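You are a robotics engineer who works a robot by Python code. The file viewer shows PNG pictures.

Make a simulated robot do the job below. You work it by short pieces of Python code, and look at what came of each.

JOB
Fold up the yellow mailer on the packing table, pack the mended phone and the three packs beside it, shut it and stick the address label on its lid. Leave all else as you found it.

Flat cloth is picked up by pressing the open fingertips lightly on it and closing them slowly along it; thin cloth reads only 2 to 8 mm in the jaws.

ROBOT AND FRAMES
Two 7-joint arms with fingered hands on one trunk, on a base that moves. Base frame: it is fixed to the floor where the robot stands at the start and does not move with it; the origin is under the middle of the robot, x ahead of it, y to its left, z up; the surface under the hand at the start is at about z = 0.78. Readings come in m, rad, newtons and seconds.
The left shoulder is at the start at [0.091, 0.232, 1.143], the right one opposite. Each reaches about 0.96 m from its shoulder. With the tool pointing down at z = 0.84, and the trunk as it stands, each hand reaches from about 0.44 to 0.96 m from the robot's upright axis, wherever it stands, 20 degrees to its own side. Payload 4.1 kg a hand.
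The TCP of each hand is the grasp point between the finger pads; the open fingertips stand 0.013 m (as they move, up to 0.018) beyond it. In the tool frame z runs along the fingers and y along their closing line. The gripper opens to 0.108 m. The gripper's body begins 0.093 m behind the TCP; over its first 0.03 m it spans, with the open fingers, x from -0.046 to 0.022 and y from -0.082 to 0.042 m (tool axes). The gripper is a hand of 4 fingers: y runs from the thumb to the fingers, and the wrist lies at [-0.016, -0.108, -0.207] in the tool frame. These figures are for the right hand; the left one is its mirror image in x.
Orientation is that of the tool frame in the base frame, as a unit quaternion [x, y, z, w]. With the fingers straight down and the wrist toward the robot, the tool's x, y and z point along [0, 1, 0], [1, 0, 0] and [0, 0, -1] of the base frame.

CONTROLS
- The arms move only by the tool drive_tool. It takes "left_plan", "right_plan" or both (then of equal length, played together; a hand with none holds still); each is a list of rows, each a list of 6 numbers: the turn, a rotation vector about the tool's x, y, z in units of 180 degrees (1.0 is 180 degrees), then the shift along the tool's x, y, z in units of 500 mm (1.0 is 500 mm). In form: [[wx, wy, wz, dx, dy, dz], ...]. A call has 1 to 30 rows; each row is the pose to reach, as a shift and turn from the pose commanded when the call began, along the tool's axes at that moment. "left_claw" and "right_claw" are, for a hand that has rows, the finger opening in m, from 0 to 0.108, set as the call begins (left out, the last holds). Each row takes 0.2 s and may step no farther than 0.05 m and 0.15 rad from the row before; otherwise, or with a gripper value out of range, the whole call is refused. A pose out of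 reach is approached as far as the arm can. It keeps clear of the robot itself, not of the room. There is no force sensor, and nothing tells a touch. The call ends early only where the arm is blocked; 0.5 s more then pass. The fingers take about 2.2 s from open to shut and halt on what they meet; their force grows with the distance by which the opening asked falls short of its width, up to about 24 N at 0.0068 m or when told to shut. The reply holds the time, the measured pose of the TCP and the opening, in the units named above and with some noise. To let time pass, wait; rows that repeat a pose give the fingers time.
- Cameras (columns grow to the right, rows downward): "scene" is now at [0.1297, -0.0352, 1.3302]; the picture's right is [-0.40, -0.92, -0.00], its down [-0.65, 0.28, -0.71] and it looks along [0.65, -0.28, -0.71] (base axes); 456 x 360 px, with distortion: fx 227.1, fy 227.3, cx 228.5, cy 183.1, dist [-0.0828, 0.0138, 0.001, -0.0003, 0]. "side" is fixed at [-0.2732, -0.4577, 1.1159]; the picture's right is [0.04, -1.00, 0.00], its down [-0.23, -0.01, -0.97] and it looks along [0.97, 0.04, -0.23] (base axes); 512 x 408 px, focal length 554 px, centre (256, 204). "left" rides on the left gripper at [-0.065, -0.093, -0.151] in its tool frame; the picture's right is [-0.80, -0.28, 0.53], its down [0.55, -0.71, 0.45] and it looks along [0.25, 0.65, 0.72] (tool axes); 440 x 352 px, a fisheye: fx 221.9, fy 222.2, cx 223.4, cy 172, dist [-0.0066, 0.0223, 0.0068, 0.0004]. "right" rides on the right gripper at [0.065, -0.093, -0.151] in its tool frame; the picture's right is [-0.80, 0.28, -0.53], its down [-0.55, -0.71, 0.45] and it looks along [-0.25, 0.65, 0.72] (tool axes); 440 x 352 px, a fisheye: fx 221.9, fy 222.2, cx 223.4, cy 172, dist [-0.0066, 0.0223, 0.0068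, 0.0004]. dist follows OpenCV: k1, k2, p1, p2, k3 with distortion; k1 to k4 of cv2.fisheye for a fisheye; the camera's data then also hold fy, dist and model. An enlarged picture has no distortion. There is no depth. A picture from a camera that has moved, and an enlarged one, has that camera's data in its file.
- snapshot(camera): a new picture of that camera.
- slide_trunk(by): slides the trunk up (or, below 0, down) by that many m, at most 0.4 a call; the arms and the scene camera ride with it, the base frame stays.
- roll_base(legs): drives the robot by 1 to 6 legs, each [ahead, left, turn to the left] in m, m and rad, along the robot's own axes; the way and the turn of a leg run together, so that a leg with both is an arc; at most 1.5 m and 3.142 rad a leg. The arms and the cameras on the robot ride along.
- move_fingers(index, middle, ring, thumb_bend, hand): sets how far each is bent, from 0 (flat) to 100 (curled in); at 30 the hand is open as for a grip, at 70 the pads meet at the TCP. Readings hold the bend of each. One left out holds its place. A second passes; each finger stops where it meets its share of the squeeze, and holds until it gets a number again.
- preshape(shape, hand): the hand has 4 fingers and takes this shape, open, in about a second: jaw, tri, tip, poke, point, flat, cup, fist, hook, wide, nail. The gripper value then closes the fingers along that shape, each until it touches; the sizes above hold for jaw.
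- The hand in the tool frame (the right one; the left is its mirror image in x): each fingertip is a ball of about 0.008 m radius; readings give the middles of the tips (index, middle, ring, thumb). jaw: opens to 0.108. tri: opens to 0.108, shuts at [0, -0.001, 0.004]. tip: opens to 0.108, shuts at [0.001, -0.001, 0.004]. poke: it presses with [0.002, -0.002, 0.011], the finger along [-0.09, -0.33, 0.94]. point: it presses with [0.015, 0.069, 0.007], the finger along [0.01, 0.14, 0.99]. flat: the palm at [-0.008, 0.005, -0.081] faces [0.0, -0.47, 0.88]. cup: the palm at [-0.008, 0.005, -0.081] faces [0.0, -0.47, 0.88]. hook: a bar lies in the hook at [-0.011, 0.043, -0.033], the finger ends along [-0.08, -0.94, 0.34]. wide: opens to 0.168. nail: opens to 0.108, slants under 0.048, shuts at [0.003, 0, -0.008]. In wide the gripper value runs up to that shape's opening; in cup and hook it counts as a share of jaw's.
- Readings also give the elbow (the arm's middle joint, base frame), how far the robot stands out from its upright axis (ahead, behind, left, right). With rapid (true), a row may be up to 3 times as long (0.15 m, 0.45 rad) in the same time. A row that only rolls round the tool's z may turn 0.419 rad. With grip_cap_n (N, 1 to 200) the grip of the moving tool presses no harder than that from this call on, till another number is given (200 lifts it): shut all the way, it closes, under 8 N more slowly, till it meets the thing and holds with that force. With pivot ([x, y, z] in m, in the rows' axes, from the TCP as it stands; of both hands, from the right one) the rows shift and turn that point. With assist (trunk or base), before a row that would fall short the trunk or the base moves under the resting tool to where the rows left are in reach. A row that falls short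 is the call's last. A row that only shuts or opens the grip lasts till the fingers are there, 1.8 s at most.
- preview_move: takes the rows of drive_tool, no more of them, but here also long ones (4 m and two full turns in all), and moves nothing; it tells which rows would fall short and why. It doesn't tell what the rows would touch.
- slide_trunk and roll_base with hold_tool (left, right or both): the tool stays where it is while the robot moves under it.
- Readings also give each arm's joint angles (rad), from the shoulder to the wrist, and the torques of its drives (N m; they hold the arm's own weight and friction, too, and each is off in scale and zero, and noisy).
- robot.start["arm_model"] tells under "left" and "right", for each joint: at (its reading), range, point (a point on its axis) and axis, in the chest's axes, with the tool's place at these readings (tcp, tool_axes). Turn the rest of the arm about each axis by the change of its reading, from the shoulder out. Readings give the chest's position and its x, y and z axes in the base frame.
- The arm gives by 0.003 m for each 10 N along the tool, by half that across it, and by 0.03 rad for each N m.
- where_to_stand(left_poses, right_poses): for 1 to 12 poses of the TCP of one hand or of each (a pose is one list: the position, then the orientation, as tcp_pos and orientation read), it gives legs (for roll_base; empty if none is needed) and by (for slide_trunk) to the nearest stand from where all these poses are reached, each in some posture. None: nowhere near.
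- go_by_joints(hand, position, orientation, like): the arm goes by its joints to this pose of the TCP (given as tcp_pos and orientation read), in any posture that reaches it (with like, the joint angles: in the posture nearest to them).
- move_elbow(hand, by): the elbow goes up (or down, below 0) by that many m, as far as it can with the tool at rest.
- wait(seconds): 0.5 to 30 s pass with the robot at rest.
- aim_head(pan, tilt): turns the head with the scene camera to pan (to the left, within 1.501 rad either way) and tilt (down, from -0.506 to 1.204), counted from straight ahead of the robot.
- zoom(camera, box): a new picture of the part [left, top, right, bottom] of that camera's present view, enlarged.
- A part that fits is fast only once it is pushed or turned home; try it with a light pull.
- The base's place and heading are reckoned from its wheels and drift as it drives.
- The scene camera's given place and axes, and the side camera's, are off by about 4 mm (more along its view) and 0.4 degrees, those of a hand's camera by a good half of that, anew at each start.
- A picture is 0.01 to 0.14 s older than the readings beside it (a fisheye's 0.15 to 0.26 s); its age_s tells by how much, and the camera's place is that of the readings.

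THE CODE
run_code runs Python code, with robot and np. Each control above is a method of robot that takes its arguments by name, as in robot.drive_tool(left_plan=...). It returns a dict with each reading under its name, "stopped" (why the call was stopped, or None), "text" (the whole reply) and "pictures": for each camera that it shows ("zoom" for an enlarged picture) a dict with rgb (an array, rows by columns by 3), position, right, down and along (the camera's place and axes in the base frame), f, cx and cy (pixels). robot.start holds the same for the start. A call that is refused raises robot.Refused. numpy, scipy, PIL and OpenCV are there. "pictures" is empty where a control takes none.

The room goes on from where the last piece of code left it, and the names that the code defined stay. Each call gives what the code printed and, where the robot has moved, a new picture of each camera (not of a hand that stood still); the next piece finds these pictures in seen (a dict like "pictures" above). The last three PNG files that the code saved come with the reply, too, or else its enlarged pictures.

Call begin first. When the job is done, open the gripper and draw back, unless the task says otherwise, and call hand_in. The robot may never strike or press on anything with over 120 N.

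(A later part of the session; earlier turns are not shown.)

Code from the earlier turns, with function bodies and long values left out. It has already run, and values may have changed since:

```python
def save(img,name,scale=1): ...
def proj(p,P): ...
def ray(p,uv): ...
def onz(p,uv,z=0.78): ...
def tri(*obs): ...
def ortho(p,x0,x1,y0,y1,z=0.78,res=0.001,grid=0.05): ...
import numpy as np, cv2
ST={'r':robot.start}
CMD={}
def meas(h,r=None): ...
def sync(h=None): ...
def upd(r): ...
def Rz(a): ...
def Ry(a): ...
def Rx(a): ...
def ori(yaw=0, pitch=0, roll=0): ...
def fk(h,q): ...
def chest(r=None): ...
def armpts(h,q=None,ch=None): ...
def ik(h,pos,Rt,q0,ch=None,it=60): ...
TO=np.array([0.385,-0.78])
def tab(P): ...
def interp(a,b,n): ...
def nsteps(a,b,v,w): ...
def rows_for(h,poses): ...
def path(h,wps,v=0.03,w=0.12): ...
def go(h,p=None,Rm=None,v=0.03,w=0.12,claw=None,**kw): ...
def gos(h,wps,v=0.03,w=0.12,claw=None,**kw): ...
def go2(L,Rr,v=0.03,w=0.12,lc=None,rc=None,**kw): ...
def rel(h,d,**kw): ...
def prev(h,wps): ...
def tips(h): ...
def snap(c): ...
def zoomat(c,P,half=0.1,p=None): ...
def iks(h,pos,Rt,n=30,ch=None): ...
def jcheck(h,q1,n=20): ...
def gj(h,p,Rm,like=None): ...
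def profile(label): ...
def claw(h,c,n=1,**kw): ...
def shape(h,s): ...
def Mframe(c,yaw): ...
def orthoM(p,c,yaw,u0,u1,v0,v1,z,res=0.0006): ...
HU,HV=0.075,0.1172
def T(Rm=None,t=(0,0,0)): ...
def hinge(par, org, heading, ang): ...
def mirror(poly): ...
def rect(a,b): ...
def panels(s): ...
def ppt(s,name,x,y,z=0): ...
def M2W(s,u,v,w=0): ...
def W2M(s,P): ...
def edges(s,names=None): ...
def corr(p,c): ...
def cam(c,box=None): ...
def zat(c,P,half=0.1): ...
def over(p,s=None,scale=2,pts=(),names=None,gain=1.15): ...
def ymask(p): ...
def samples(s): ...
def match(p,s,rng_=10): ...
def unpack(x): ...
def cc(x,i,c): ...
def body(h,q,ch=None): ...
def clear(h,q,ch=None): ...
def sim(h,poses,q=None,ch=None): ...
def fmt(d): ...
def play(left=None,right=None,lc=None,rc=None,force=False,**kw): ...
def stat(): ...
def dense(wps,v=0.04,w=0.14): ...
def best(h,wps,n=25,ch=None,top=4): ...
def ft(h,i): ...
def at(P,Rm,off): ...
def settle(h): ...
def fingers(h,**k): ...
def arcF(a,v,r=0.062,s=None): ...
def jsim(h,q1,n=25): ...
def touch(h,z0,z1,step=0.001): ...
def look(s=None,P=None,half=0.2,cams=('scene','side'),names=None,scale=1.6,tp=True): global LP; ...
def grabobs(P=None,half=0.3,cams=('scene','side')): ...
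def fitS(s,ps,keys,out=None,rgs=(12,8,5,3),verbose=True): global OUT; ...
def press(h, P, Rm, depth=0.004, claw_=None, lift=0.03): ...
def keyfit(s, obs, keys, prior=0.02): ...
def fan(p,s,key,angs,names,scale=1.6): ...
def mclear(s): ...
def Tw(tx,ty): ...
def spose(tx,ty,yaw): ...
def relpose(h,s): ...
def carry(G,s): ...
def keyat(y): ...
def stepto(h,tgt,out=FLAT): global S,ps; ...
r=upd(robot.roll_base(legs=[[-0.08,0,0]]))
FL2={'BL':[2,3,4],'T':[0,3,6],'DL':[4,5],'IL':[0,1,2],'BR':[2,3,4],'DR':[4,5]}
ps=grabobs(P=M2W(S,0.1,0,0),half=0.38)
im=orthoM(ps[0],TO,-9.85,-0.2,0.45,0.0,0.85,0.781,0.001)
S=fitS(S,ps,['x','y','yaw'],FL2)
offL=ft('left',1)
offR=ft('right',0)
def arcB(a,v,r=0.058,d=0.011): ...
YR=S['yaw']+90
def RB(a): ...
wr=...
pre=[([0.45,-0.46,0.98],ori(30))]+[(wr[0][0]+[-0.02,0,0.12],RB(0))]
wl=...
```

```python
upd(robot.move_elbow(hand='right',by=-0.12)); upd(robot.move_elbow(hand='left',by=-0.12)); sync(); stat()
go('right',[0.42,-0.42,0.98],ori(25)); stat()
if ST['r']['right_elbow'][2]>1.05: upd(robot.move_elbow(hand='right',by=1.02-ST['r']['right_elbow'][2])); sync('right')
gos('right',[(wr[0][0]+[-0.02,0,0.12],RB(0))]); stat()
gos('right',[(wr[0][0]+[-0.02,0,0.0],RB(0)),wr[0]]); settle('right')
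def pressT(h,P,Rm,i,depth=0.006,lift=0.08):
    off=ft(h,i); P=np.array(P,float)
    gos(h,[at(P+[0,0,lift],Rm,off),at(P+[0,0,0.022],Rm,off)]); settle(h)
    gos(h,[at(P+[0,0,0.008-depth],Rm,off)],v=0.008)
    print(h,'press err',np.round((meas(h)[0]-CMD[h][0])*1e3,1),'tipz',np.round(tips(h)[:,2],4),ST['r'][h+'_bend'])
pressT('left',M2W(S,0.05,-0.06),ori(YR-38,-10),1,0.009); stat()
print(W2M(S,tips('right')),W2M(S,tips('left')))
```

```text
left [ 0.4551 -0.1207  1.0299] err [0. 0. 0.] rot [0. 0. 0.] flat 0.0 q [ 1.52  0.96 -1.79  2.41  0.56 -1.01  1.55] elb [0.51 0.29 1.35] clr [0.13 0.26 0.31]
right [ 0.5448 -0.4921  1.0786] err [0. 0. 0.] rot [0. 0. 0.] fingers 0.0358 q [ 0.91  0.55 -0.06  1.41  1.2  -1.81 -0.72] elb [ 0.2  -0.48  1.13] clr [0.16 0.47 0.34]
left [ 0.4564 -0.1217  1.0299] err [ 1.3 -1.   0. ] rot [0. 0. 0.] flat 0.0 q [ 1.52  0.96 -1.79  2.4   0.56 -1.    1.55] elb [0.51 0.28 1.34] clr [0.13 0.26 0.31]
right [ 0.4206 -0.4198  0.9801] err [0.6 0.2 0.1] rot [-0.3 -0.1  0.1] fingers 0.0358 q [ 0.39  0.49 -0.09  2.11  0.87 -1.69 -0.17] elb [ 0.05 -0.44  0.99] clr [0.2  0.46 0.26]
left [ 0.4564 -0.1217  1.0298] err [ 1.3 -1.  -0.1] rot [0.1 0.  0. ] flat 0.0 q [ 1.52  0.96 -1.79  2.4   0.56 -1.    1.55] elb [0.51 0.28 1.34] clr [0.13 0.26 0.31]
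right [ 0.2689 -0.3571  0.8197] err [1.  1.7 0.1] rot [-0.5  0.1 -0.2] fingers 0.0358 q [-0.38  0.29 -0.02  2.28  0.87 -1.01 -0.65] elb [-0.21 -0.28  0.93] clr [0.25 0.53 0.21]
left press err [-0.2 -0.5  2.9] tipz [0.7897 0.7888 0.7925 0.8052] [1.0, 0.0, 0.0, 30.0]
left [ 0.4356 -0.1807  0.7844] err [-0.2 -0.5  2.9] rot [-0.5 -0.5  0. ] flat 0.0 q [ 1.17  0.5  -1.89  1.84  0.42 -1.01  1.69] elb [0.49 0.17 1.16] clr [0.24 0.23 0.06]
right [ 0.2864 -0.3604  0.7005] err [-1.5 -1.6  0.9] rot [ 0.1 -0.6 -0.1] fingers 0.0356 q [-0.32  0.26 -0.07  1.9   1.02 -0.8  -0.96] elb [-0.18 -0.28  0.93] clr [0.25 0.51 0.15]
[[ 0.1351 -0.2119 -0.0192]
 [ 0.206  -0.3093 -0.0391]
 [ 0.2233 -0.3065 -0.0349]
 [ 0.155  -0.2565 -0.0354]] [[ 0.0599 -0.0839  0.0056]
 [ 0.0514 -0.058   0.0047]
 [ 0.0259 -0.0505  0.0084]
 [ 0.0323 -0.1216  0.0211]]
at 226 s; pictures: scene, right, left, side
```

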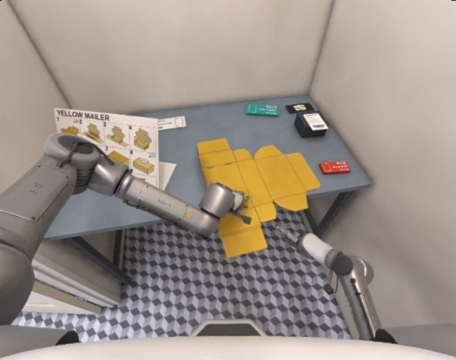

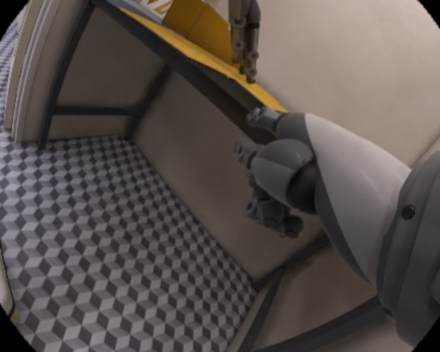

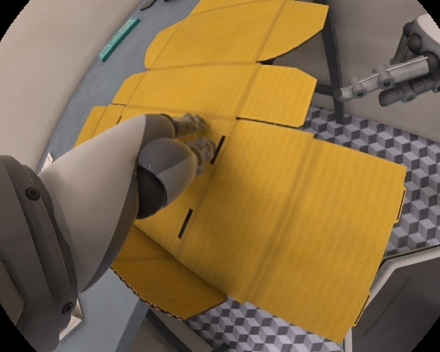

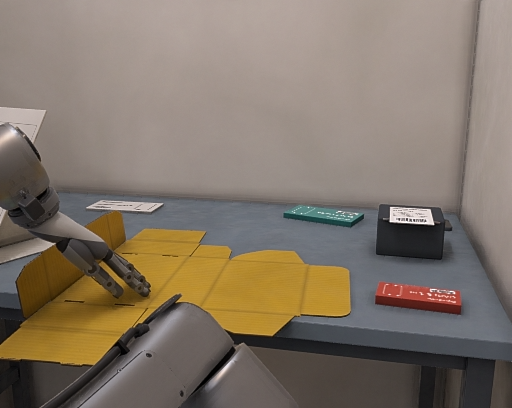

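```python
rel('left',[0,0,-0.003]); print(np.round((meas('left')[0]-CMD['left'][0])*1e3,1),W2M(S,tips('left')))
def pB(a,r=0.058): return at(arcB(a,np.interp(a,[0,20,40],[-0.122,-0.12,-0.09]),r),RB(a),offR)
gos('right',[at(arcB(0,-0.124)+[0,0,-0.008],RB(0),offR)],v=0.012)
gos('right',[pB(a) for a in (0,10,20,30,40)],v=0.008,w=0.06)
stat(); print(W2M(S,tips('right'))[0],ST['r']['right_bend']); S['B']=40
look(P=M2W(S,0.12,-0.05,0.04),half=0.25,cams=('scene','side'))
```

```text
[-0.  -1.   4.1] [[ 0.0623 -0.082   0.0078]
 [ 0.0512 -0.0558  0.0045]
 [ 0.0264 -0.0503  0.0079]
 [ 0.0327 -0.1216  0.0199]]
left [ 0.4381 -0.1813  0.7826] err [ 2.3 -1.1  4.1] rot [-1.1 -1.5  0.9] flat 0.104 q [ 1.15  0.51 -1.88  1.85  0.39 -1.04  1.71] elb [0.49 0.18 1.16] clr [0.24 0.23 0.06]
right [ 0.3964 -0.3776  0.7681] err [-3.  -2.6 -1.1] rot [-0.1  0.1  0.1] fingers 0.0297 q [ 0.02  0.25 -0.14  1.88  0.67 -1.15 -0.55] elb [-0.05 -0.33  0.91] clr [0.26 0.45 0.07]
[ 0.1345 -0.0974  0.0186] [7.0, 95.0, 95.0, 75.0]
at 232 s; pictures: scene, right, left, side, a.png, b.png
```

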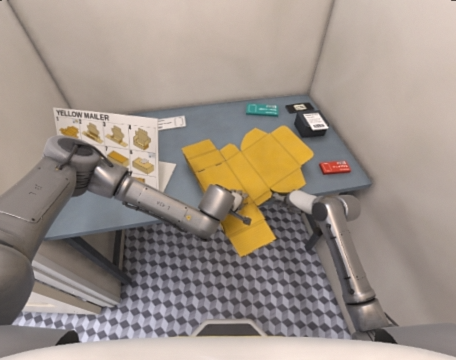

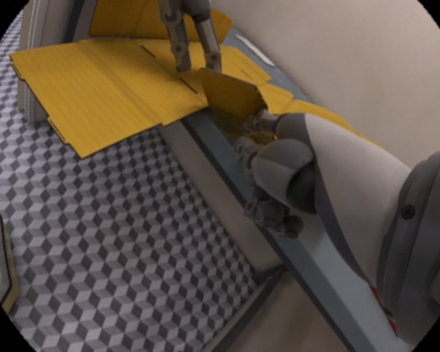

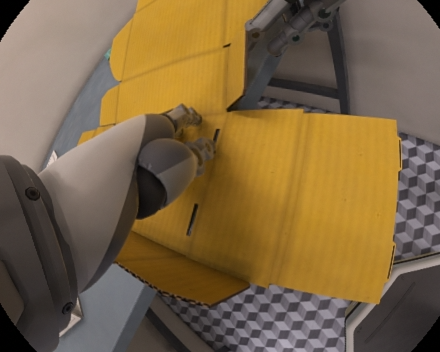

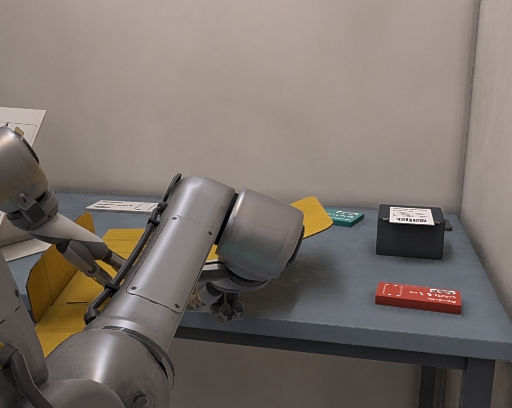

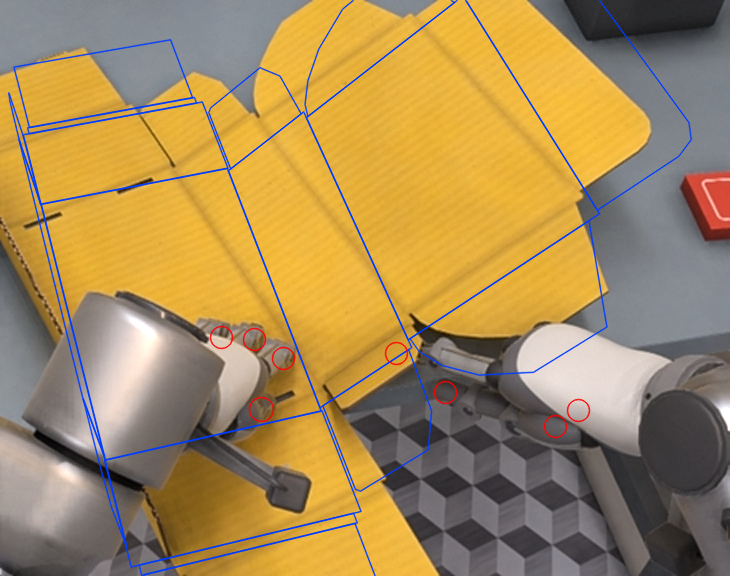

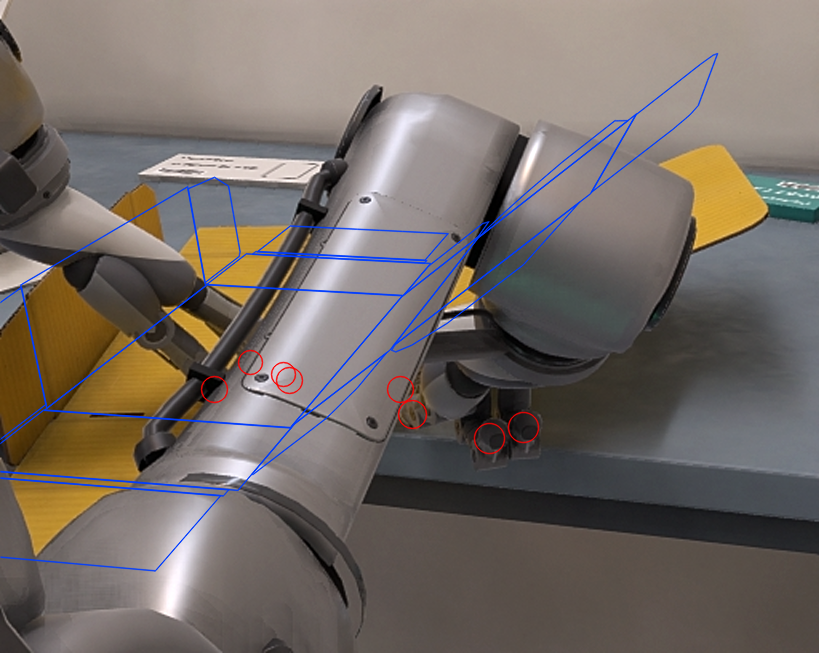

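```python
pa=LP['scene']
k=lambda x,y:((x+0.5)/1.6-0.5,(y+0.5)/1.6-0.5)
S1=keyfit(S,[(pa,k(174,166),'base',HU,HV),(pa,k(325,387),'base',HU,-HV),(pa,k(413,318),'B',0.077,-0.108),(pa,k(582,199),'L',0.145,-0.108),(pa,k(412,15),'L',0.145,0.108),(pa,k(43,220),'base',-0.039,0.1125),(pa,k(135,185),'base',0.039,0.1125),(pa,k(85,48),'IL',0.0756,-0.069)],['x','y','yaw','B','L'])
ps=grabobs(P=M2W(S,0.1,0,0),half=0.38,cams=('scene',))+[cam('left')]
S1=fitS(S1,ps,['x','y','yaw','B','L','T'],{'BL':[2,3,4],'T':[0,3,6],'DL':[4,5],'IL':[0,1,2],'DR':[4,5],'IR':[0,1,2]},rgs=(8,5,3))
S1['BR']=70; S=S1
print(W2M(S,tips('right')),W2M(S,tips('left')))
tp=list(tips('left'))+list(tips('right'))
save(over(ps[0],S,1.6,tp),'a.png'); save(np.hstack([over(cam('left',[170,0,400,184]),S,1.5,tp),over(cam('right',[130,20,360,204]),S,1.5,tp)]),'b.png')
```

```text
res [-0.5  0.1 -0.4 -0.4 -0.8  0.9  2.3 -0.9  0.1  0.4 -0.2 -0.6 -0.2  0.1 -0.5  0.1] {'x': 0.5917, 'y': -0.1979, 'yaw': -84.6366, 'B': 15.934, 'L': 8.5239}
[82, 26] med px 0.31 {'x': 0.5921, 'y': -0.1965, 'yaw': -84.7389, 'B': 23.0354, 'L': -0.5962, 'T': -2.5366}
[[ 0.1267 -0.1264  0.0186]
 [ 0.1782 -0.2292  0.0346]
 [ 0.1954 -0.2281  0.0397]
 [ 0.1361 -0.1701  0.0226]] [[ 0.0588 -0.0908  0.0109]
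 [ 0.0511 -0.0639  0.0043]
 [ 0.0295 -0.0546  0.009 ]
 [ 0.0218 -0.1258  0.0204]]
at 232 s; pictures: a.png, b.png
```

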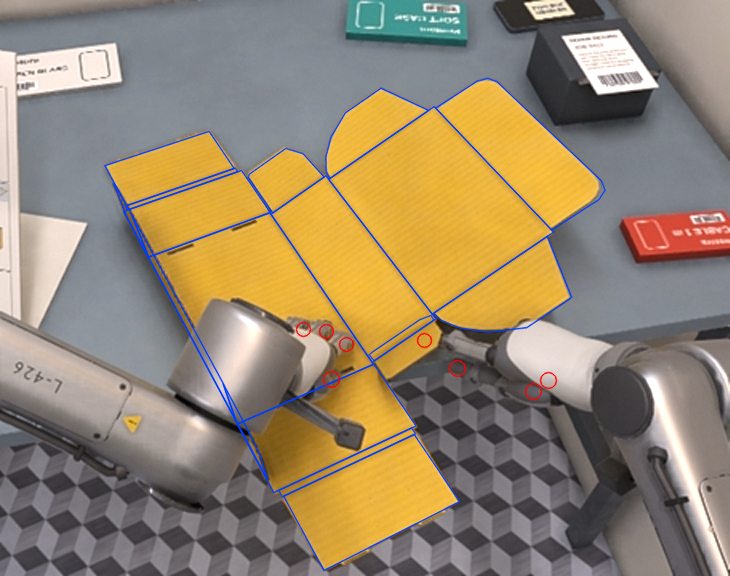

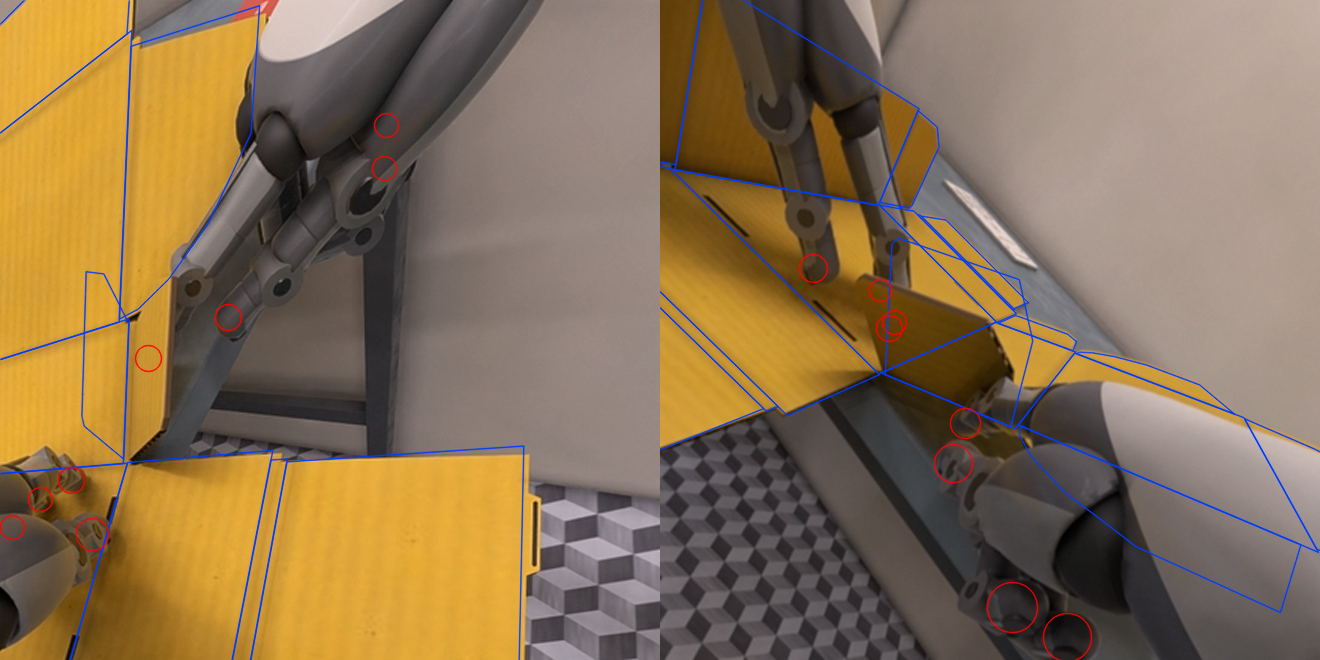

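```python
rel('right',[-0.012,-0.004,-0.009],v=0.006)
rel('left',[0,0,0.05]); shape('left','jaw'); upd(robot.wait(seconds=1.5)); claw('left',0.1,3)
ps=grabobs(P=M2W(S,0.1,0,0),half=0.38,cams=('scene',))+[cam('left')]
OB={'BL':[2,3,4],'T':[0,3,6],'DL':[4,5],'IL':[0,1,2],'DR':[4,5],'IR':[0,1,2]}
S['B']=12; S=fitS(S,ps,['x','y','yaw','B','L'],OB,rgs=(16,10,5,3)); YR=S['yaw']+90
press('left',M2W(S,0.03,-0.02),ori(YR-18),0.008,0.1,lift=0.06); stat(); print(W2M(S,tips('left')),W2M(S,tips('right'))[0])
tp=list(tips('left'))+list(tips('right'))
save(over(ps[0],S,1.4,tp),'a.png')
```

```text
[77, 42] med px 0.51 {'x': 0.6127, 'y': -0.1877, 'yaw': -83.0062, 'B': -1.6896, 'L': 5.8771}
left press err [-0.2 -2.1  4.9] tipz [0.7908 0.7917 0.7956 0.7922]
left [ 0.5963 -0.222   0.795 ] err [-0.2 -2.1  4.9] rot [-0.3 -0.4 -0.3] jaw 0.1015 q [ 1.17  0.38 -1.76  1.43  0.5  -1.15  1.95] elb [0.48 0.13 1.15] clr [0.29 0.19 0.08]
right [ 0.3851 -0.379   0.7607] err [-2.3 -0.   0.5] rot [-0.1 -0.1  0.2] fingers 0.0353 q [ 0.    0.26 -0.13  1.89  0.69 -1.13 -0.57] elb [-0.06 -0.33  0.91] clr [0.26 0.46 0.07]
[[ 0.0591  0.0332  0.0067]
 [ 0.0404  0.037   0.0076]
 [ 0.0243  0.0433  0.0115]
 [ 0.0073 -0.0728  0.0082]] [ 0.1255 -0.1583  0.0197]
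at 243 s; pictures: scene, right, left, side, a.png
```

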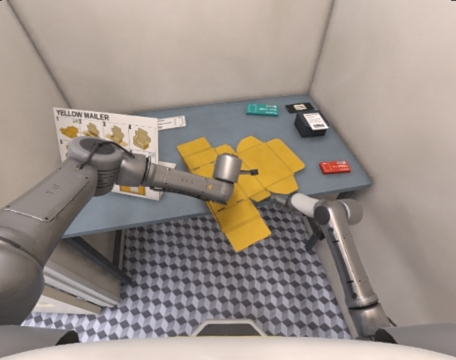

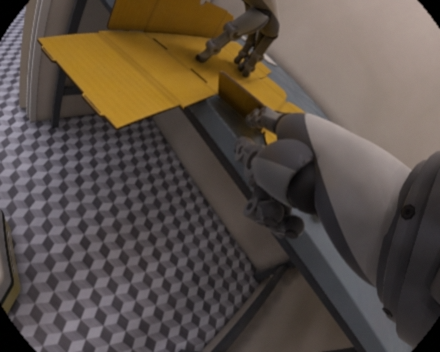

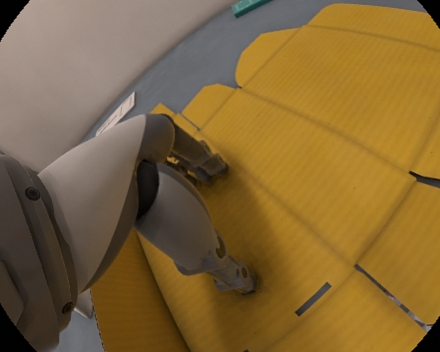

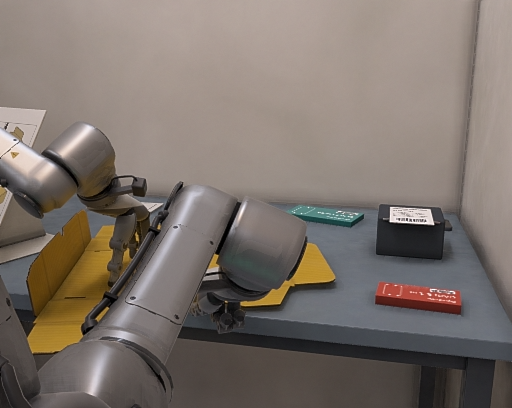

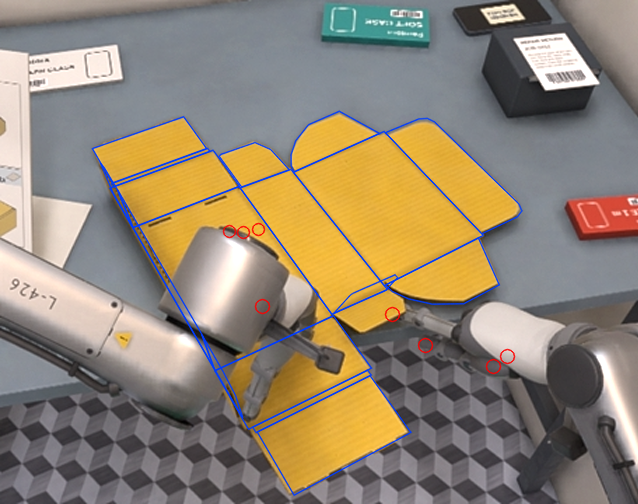

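```python
gos('right',[(CMD['right'][0]+[-0.07,-0.035,0.0],None),(CMD['right'][0]+[-0.11,-0.05,0.04],None)],v=0.02)
rel('left',[0,0,0.11]); S.update(B=3,L=0,T=0,BR=28)
def track(keys=('x','y','yaw'),out=None,cams=('scene','side'),rgs=(20,12,8,5,3),P=None,half=0.36):
    global S,ps
    ps=[zat(c,M2W(S,0.06,0,0.03) if P is None else P,half) if c in('scene','side') else cam(c) for c in cams]
    S=fitS(S,ps,list(keys),out,rgs=rgs); print('   table xy',np.round(tab([S['x'],S['y'],0]),3))
track(('x','y','yaw','B'),OB)
def pinchF(h,v,r=0.042,pitch=3):
    Pg=ppt(S,'F',r,-v,-0.0015); Rg=ori(S['yaw'],pitch)
    go(h,Pg+[0,0,0.08],Rg,claw=0.045); settle(h); go(h,Pg,Rg,v=0.015); claw(h,0.0,3,grip_cap_n=22)
pinchF('left',-0.05)
OB2={'BL':[2,3,4],'T':[0,3,6],'DL':[4,5],'IL':[0,1,2],'DR':[4,5]}
stepto('left',spose(0.105,0.595,-98),OB2); stepto('left',spose(0.10,0.595,-105),OB2); stat()
save(over(ps[0],S,1.4),'a.png')
```

```text
[57, 6] med px 0.28 {'x': 0.6131, 'y': -0.1847, 'yaw': -83.4006, 'B': -0.5015}
   table xy [0.123 0.625]
[68, 9] med px 0.30 {'x': 0.6092, 'y': -0.1968, 'yaw': -87.4682}
    [0.121 0.613] hand-mailer yaw -10.5 {'board': 0.054, 'red': 0.047, 'disp': 0.096, 'green': 0.192, 'white': 0.134}
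[61, 17] med px 0.50 {'x': 0.5823, 'y': -0.2101, 'yaw': -108.2008}
    [0.097 0.595] hand-mailer yaw -7.3 {'board': 0.128, 'red': 0.032, 'disp': 0.153, 'green': 0.21, 'white': 0.17}
left [ 0.5499 -0.1261  0.8283] err [-2.7 -1.7  2.7] rot [-0.3  0.1 -0. ] jaw 0.0 q [ 1.47  0.64 -2.33  1.44  0.36  0.44  0.86] elb [0.52 0.18 1.28] clr [0.23 0.04 0.11]
right [ 0.2762 -0.4285  0.8004] err [-1.2  0.5  0.2] rot [-0.1 -0.1  0.2] fingers 0.0357 q [-0.21  0.41  0.03  2.13  0.89 -1.21 -0.62] elb [-0.16 -0.35  0.94] clr [0.19 0.56 0.16]
at 260 s; pictures: scene, right, left, side, a.png
```

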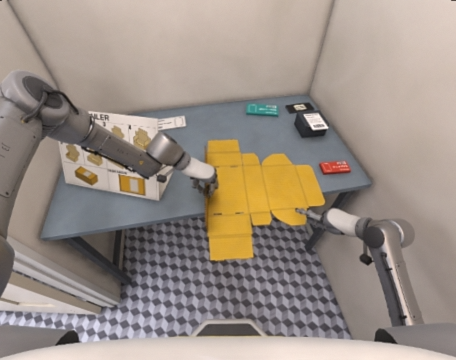

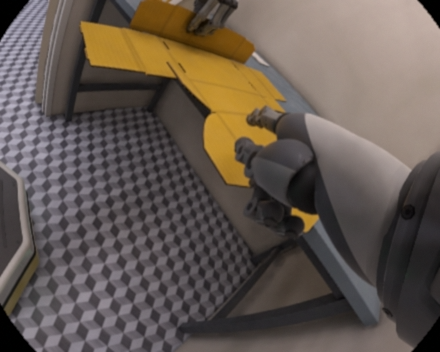

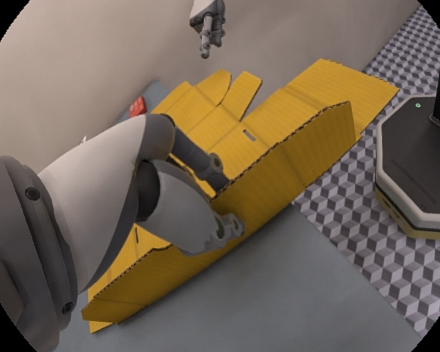

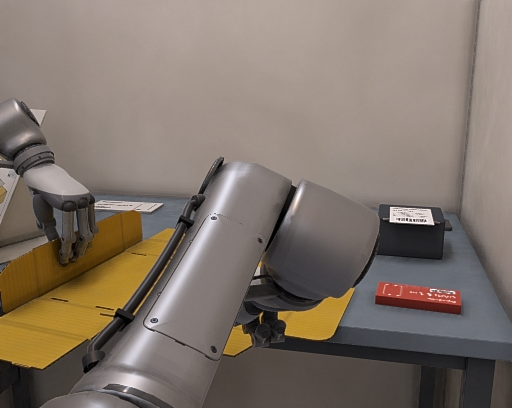

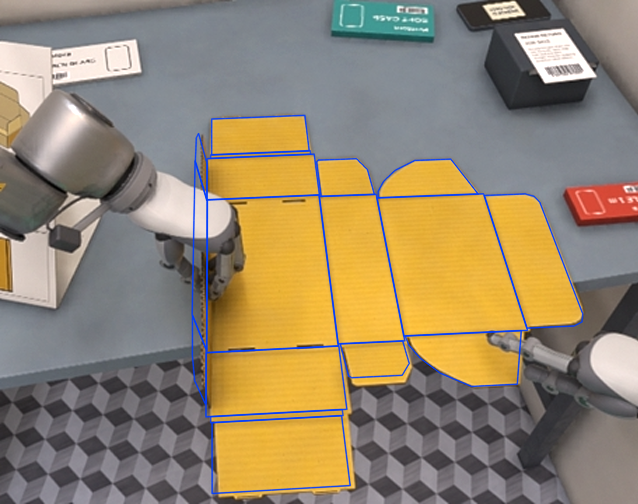

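```python
claw('left',0.045,3); rel('left',[0,0,0.08]); go('left',[0.55,-0.17,0.93],ori(-40),claw=0.1); stat()
track(('x','y','yaw'),OB2,cams=('scene','left')); YR=S['yaw']+90
press('left',M2W(S,0.028,-0.005),ori(YR-20),0.008,0.1,lift=0.06)
offR=ft('right',0); print(offR)
def RB(a): return ori(YR+np.interp(a,[0,90,140],[20,32,42]),np.interp(a,[0,15,60,140],[28,25,0,-12]))
gos('right',[(CMD['right'][0]+[-0.03,0.0,0.0],None),at(arcB(0,-0.22)+[0,0,0.03],RB(0),offR),at(arcB(0,-0.22)+[0,0,-0.015],RB(0),offR)],v=0.02); settle('right')
gos('right',[at(arcB(0,-0.097)+[0,0,-0.012],RB(0),offR)],v=0.012)
stat(); print(W2M(S,tips('right')),tab(tips('right')))
tp=list(tips('left'))+list(tips('right'))
save(np.hstack([over(zat('scene',M2W(S,0.08,-0.05),0.25),S,1.4,tp),over(cam('right',[100,20,360,225]),None,1.4,tp)[:504].tolist()+[np.zeros((616,3))]*11]),'a.png')
```

```text
left [ 0.5469 -0.1718  0.9323] err [-3.1 -1.8  2.3] rot [-0.1  0.2 -0.3] jaw 0.0975 q [ 1.42  0.74 -1.86  1.98  0.51 -0.95  1.72] elb [0.52 0.22 1.29] clr [0.19 0.18 0.21]
right [ 0.2761 -0.4286  0.8002] err [-1.3  0.4 -0. ] rot [-0.1 -0.1  0.2] fingers 0.0357 q [-0.21  0.41  0.03  2.13  0.89 -1.21 -0.62] elb [-0.16 -0.35  0.94] clr [0.19 0.56 0.17]
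[51, 40] med px 0.40 {'x': 0.5813, 'y': -0.2113, 'yaw': -108.6557}
   table xy [0.096 0.594]
left press err [-0.3 -2.3  6. ] tipz [0.791  0.7921 0.7957 0.7916]
[ 0.0129  0.1044 -0.0263]
left [ 0.5677 -0.2396  0.7939] err [ 0.1 -3.4  5.4] rot [-0.3 -0.5  0.2] jaw 0.1009 q [ 1.23  0.44 -1.89  1.49  0.4  -0.81  1.75] elb [0.49 0.13 1.18] clr [0.28 0.18 0.08]
right [ 0.3677 -0.3224  0.6903] err [ 0.4 -1.3  1.4] rot [0.1 0.2 0.1] fingers 0.0357 q [-0.26  0.1  -0.25  1.76  0.52 -0.41 -0.53] elb [-0.13 -0.23  0.91] clr [0.34 0.44 0.09]
[[ 0.1341 -0.096  -0.0218]
 [ 0.1958 -0.1972 -0.0524]
 [ 0.2123 -0.1961 -0.0485]
 [ 0.1496 -0.1409 -0.0424]] [[-0.0193  0.4759]
 [-0.1287  0.4305]
 [-0.1301  0.414 ]
 [-0.066   0.4675]]
Traceback (most recent call last):
  File "code46", line 10, in <module>
    save(np.hstack([over(zat('scene',M2W(S,0.08,-0.05),0.25),S,1.4,tp),over(cam('right',[100,20,360,225]),None,1.4,tp)[:504].tolist()+[np.zeros((616,3))]*11]),'a.png')
         ~~~~~~~~~^^^^^^^^^^^^^^^^^^^^^^^^^^^^^^^^^^^^^^^^^^^^^^^^^^^^^^^^^^^^^^^^^^^^^^^^^^^^^^^^^^^^^^^^^^^^^^^^^^^^^^^^^^^^^^^^^^^^^^^^^^^^^^^^^^^^^^^^^^^^
ValueError: all the input array dimensions except for the concatenation axis must match exactly, but along dimension 0, the array at index 0 has size 504 and the array at index 1 has size 515
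at 280 s; pictures: scene, right, left, side, 396_zoom.png, 408_zoom.png, 409_zoom.png
```

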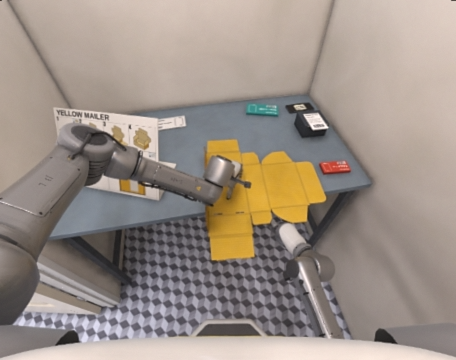

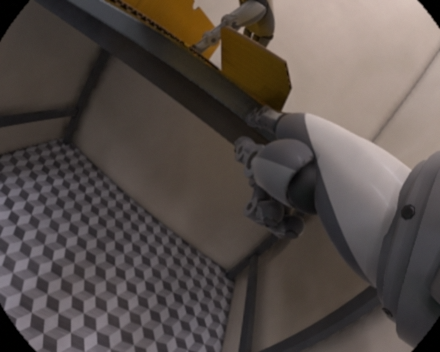

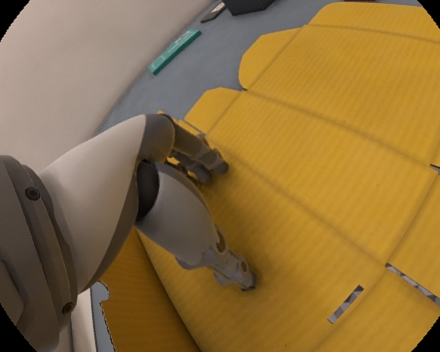

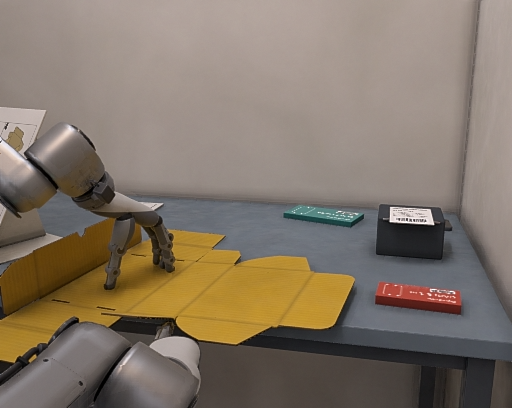

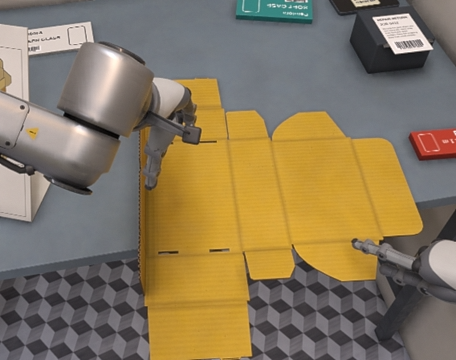

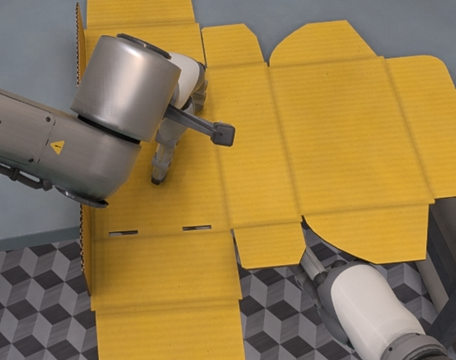

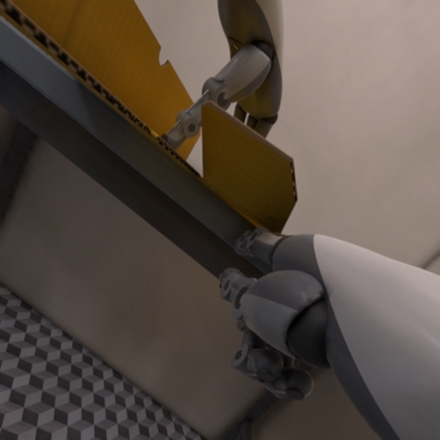

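```python
def side_by(*ims):
    H=max(i.shape[0] for i in ims); return np.hstack([np.pad(i,((0,H-i.shape[0]),(0,0),(0,0))) for i in ims])
def pB(a,r=0.058,v=-0.095): return at(arcB(a,v,r),RB(a),offR)
gos('right',[pB(a) for a in (0,10,20,30,40,50)],v=0.008,w=0.06)
stat(); print(W2M(S,tips('right'))[0],ST['r']['right_bend']); S['B']=42; S['BR']=12
track(('x','y','yaw','B','L'),OB2,cams=('scene',),P=M2W(S,0.1,0,0.06))
tp=list(tips('left'))+list(tips('right'))
save(over(ps[0],S,1.6,tp),'a.png')
```

```text
left [ 0.5692 -0.2406  0.7969] err [ 1.6 -4.4  8.4] rot [-0.1 -0.   0.4] jaw 0.0966 q [ 1.24  0.43 -1.89  1.49  0.42 -0.81  1.74] elb [0.49 0.14 1.17] clr [0.28 0.18 0.08]
right [ 0.3539 -0.326   0.7835] err [-0.2 -3.8 -1.7] rot [-0.4  0.5 -0.2] fingers 0.0326 q [-0.1   0.24 -0.35  2.08  0.27 -1.16 -0.1 ] elb [-0.1  -0.3   0.91] clr [0.32 0.43 0.1 ]
[ 0.1286 -0.0962  0.0289] [4.0, 95.0, 95.0, 75.0]
[67] med px 0.40 {'x': 0.5838, 'y': -0.2156, 'yaw': -104.6222, 'B': 50.6031, 'L': 1.1156}
   table xy [0.099 0.59 ]
at 283 s; pictures: scene, right, left, side, a.png
```

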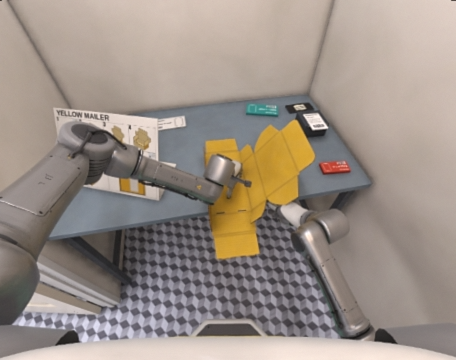

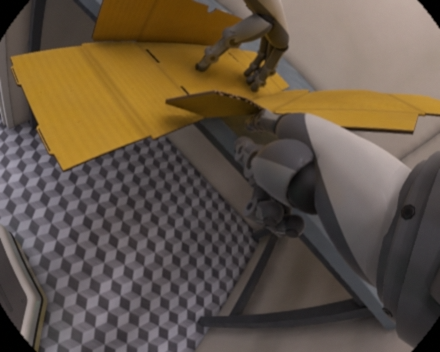

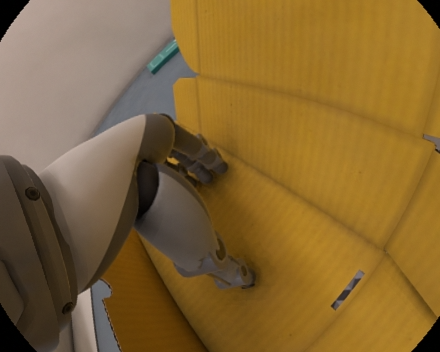

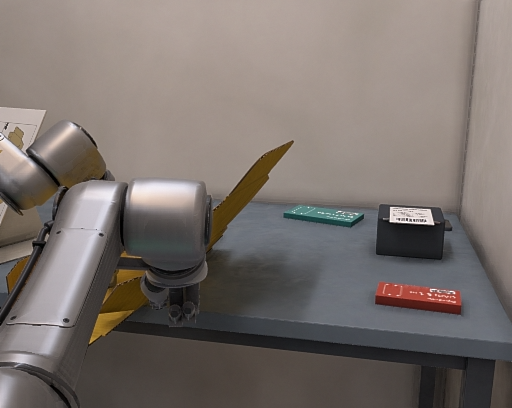

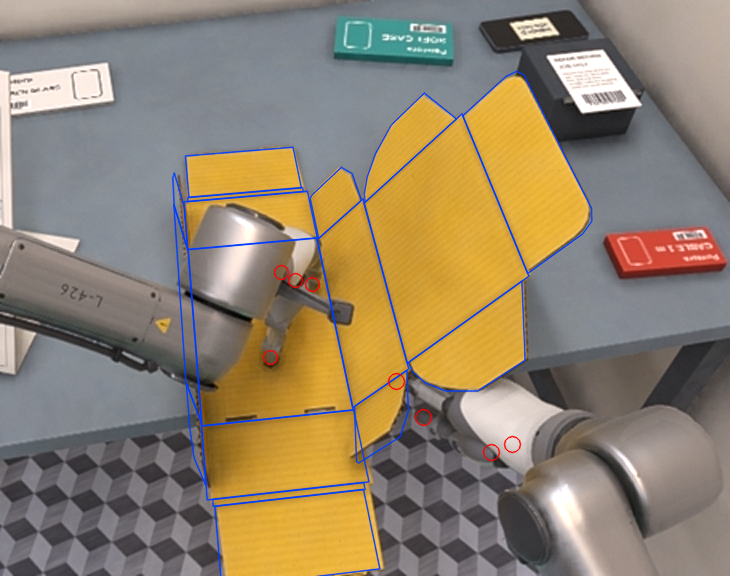

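```python
YR=S['yaw']+90
gos('right',[pB(a,0.06,-0.093) for a in (55,65,75,84)],v=0.008,w=0.06)
S['B']=78; track(('x','y','yaw','B','L'),OB2,cams=('scene',),P=M2W(S,0.1,0,0.1)); i1=over(ps[0],S,1.4)
gos('right',[pB(a,0.06,-0.093) for a in (75,65,55,45,35,28)],v=0.01,w=0.06)
S['B']=40; track(('x','y','yaw','B','L'),OB2,cams=('scene',),P=M2W(S,0.1,0,0.1)); stat()
save(side_by(i1,over(ps[0],S,1.4,tips('right')[:1])),'a.png')
```

```text
[44] med px 0.37 {'x': 0.5909, 'y': -0.2276, 'yaw': -98.7987, 'B': 79.7006, 'L': 3.3305}
   table xy [0.108 0.579]
[66] med px 0.28 {'x': 0.5999, 'y': -0.2241, 'yaw': -95.5457, 'B': 38.7485, 'L': 2.1581}
   table xy [0.117 0.584]
left [ 0.5688 -0.2394  0.7943] err [ 1.2 -3.2  5.8] rot [-0.3 -0.4  0.1] jaw 0.1002 q [ 1.23  0.44 -1.89  1.48  0.4  -0.81  1.74] elb [0.49 0.13 1.18] clr [0.28 0.18 0.08]
right [ 0.3912 -0.3767  0.7463] err [ 0.8 -4.5  0.7] rot [0.1 0.1 0. ] fingers 0.0355 q [-0.09  0.3  -0.26  1.87  0.54 -0.77 -0.33] elb [-0.1  -0.32  0.92] clr [0.28 0.46 0.06]
at 289 s; pictures: scene, right, left, side, a.png
```

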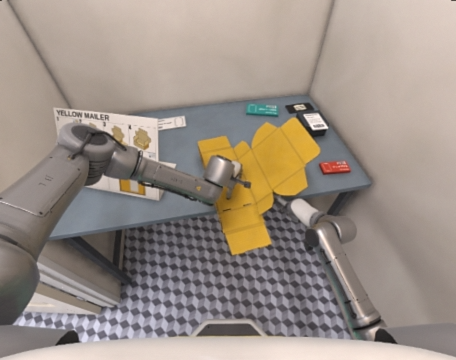

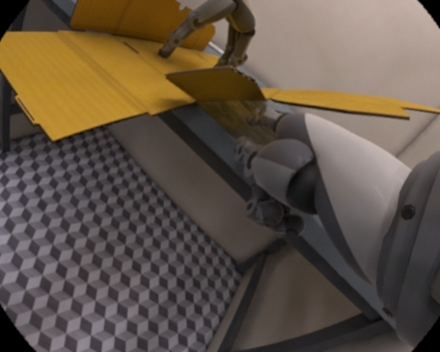

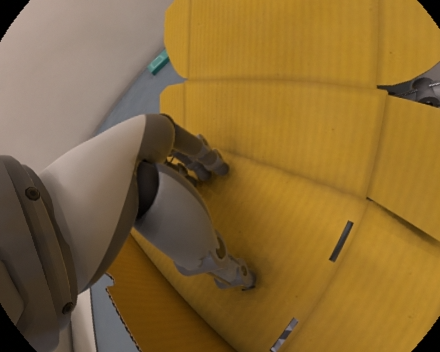

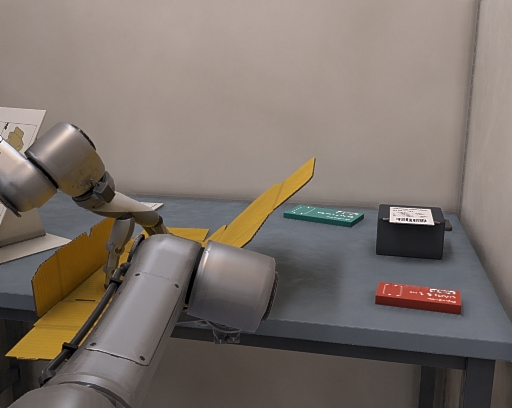

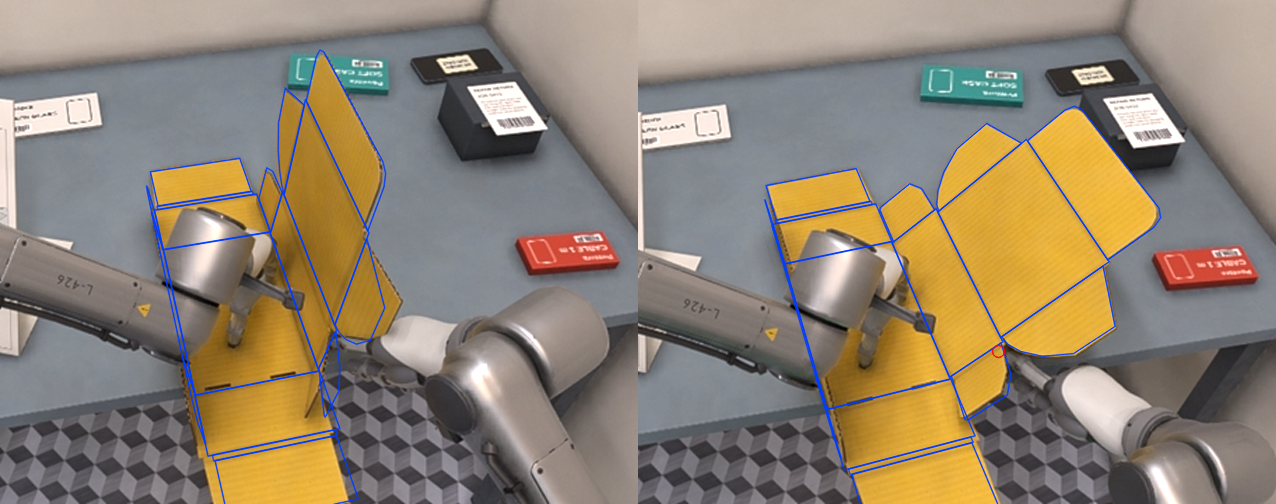

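```python
YR=S['yaw']+90
gos('right',[pB(36,0.06,-0.09)],v=0.008)
rel('left',[0,0.01,0.03]); rel('left',[-0.06,0.02,0.09]); shape('left','flat'); upd(robot.wait(seconds=2.0))
track(('x','y','yaw','B','L'),OB2,cams=('scene',),P=M2W(S,0.1,0,0.1)); YR=S['yaw']+90
pressT('left',M2W(S,-0.033,-0.072),ori(YR,-4),1,0.014,lift=0.11); stat(); print(W2M(S,tips('left')),W2M(S,tips('right'))[0])
track(('x','y','yaw','B','L'),OB2,cams=('scene',),P=M2W(S,0.1,0,0.1))
save(over(ps[0],S,1.6,list(tips('left'))+[tips('right')[0]]),'a.png')
```

```text
[58] med px 0.36 {'x': 0.5998, 'y': -0.222, 'yaw': -96.7084, 'B': 40.3558, 'L': 1.1619}
   table xy [0.116 0.586]
left press err [-1.  -0.   2.4] tipz [0.7898 0.7869 0.7884 0.7949] [0.0, 0.0, 0.0, 70.0]
left [ 0.4141 -0.1797  0.7673] err [-1.  -0.   2.4] rot [-0.2 -1.5  0.2] flat 0.1035 q [ 1.12  0.33 -1.92  1.83  0.44 -1.49  2.37] elb [0.46 0.12 1.12] clr [0.29 0.23 0.06]
right [ 0.4132 -0.3904  0.7614] err [ 1.4 -1.9  0.6] rot [ 0.4 -0.1  0.1] fingers 0.0354 q [ 0.06  0.44 -0.3   1.82  0.76 -0.89 -0.4 ] elb [-0.06 -0.39  0.94] clr [0.24 0.46 0.05]
[[-0.0083 -0.0838  0.0057]
 [-0.0327 -0.0694  0.0029]
 [-0.0564 -0.0834  0.0043]
 [-0.0062 -0.1346  0.0109]] [ 0.1364 -0.0859  0.0271]
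[64] med px 0.39 {'x': 0.6, 'y': -0.2217, 'yaw': -97.1115, 'B': 40.1112, 'L': 1.2204}
   table xy [0.116 0.587]
at 300 s; pictures: scene, right, left, side, a.png
```

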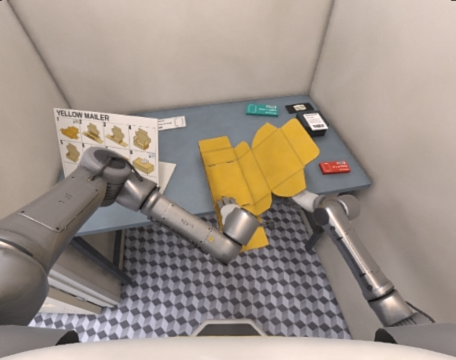

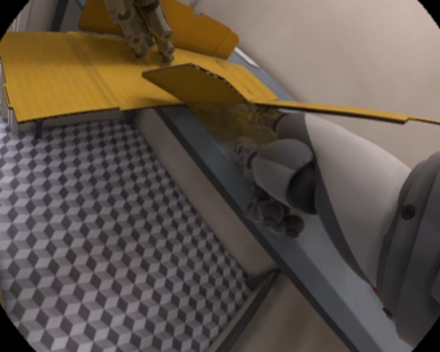

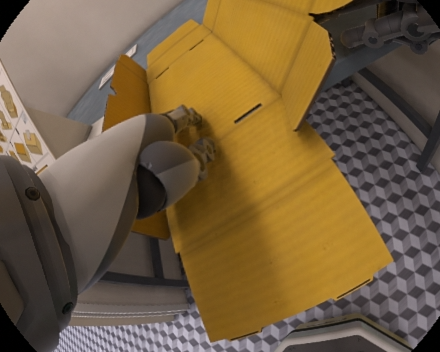

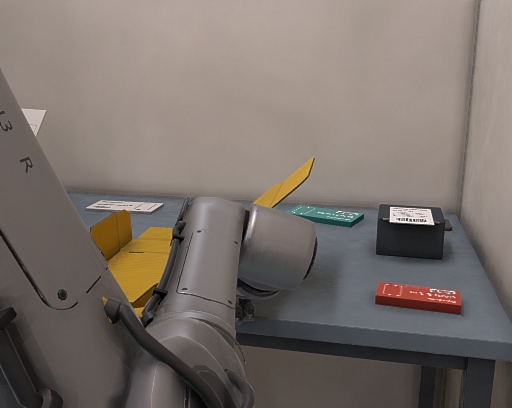

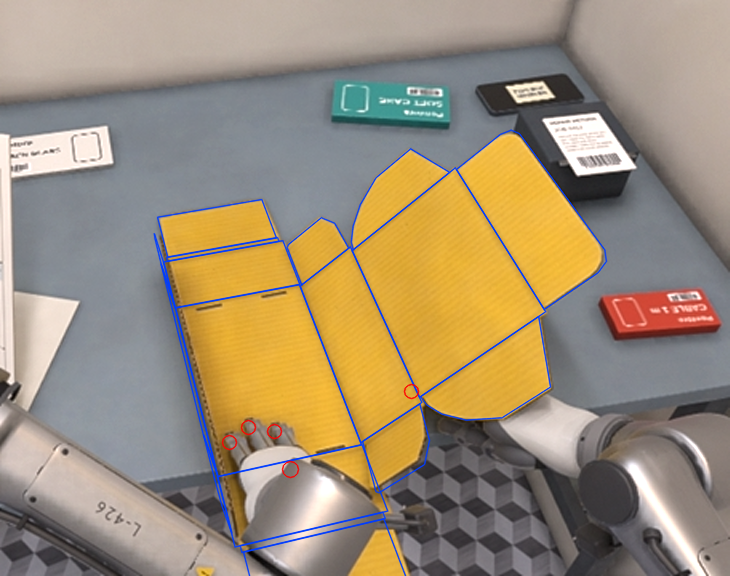

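```python
rel('left',[0,0,-0.003]); YR=S['yaw']+90
def RB(a): return ori(YR+np.interp(a,[0,60,100,140],[20,30,40,45]),np.interp(a,[0,15,60,140],[28,25,0,-12]))
gos('right',[pB(a,0.06,-0.09) for a in (45,55,65,75,85,95,105,112)],v=0.008,w=0.06)
S['B']=104; track(('x','y','yaw','B','L'),{'BL':[2,3,4],'T':[0,3,6],'DL':[4,5],'IL':[0,1,2],'IR':[0,1,2]},cams=('scene',),P=M2W(S,0.05,0,0.1)); stat()
print(W2M(S,tips('left')),W2M(S,tips('right'))[0],ST['r']['right_bend'])
save(over(ps[0],S,1.6,list(tips('left'))+[tips('right')[0]]),'a.png')
```

```text
[33] med px 0.37 {'x': 0.5997, 'y': -0.224, 'yaw': -97.0795, 'B': 86.6466, 'L': 22.736}
   table xy [0.116 0.584]
left [ 0.418  -0.1806  0.7694] err [ 2.9 -0.9  7.5] rot [-0.3 -2.9  0.4] flat 0.1035 q [ 1.12  0.32 -1.93  1.82  0.43 -1.52  2.38] elb [0.46 0.12 1.12] clr [0.29 0.23 0.06]
right [ 0.4231 -0.3486  0.8328] err [ 1.2 -4.7  0.8] rot [ 0.2  0.1 -0.5] fingers 0.0332 q [ 0.34  0.5  -0.47  1.91  0.76 -1.42 -0.24] elb [ 0.03 -0.43  0.97] clr [0.21 0.38 0.11]
[[-0.0096 -0.0805  0.0105]
 [-0.0342 -0.0706  0.0041]
 [-0.0562 -0.0804  0.0095]
 [-0.007  -0.1314  0.0143]] [ 0.0715 -0.0881  0.0579] [3.0, 95.0, 95.0, 75.0]
at 305 s; pictures: scene, right, side, a.png
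```

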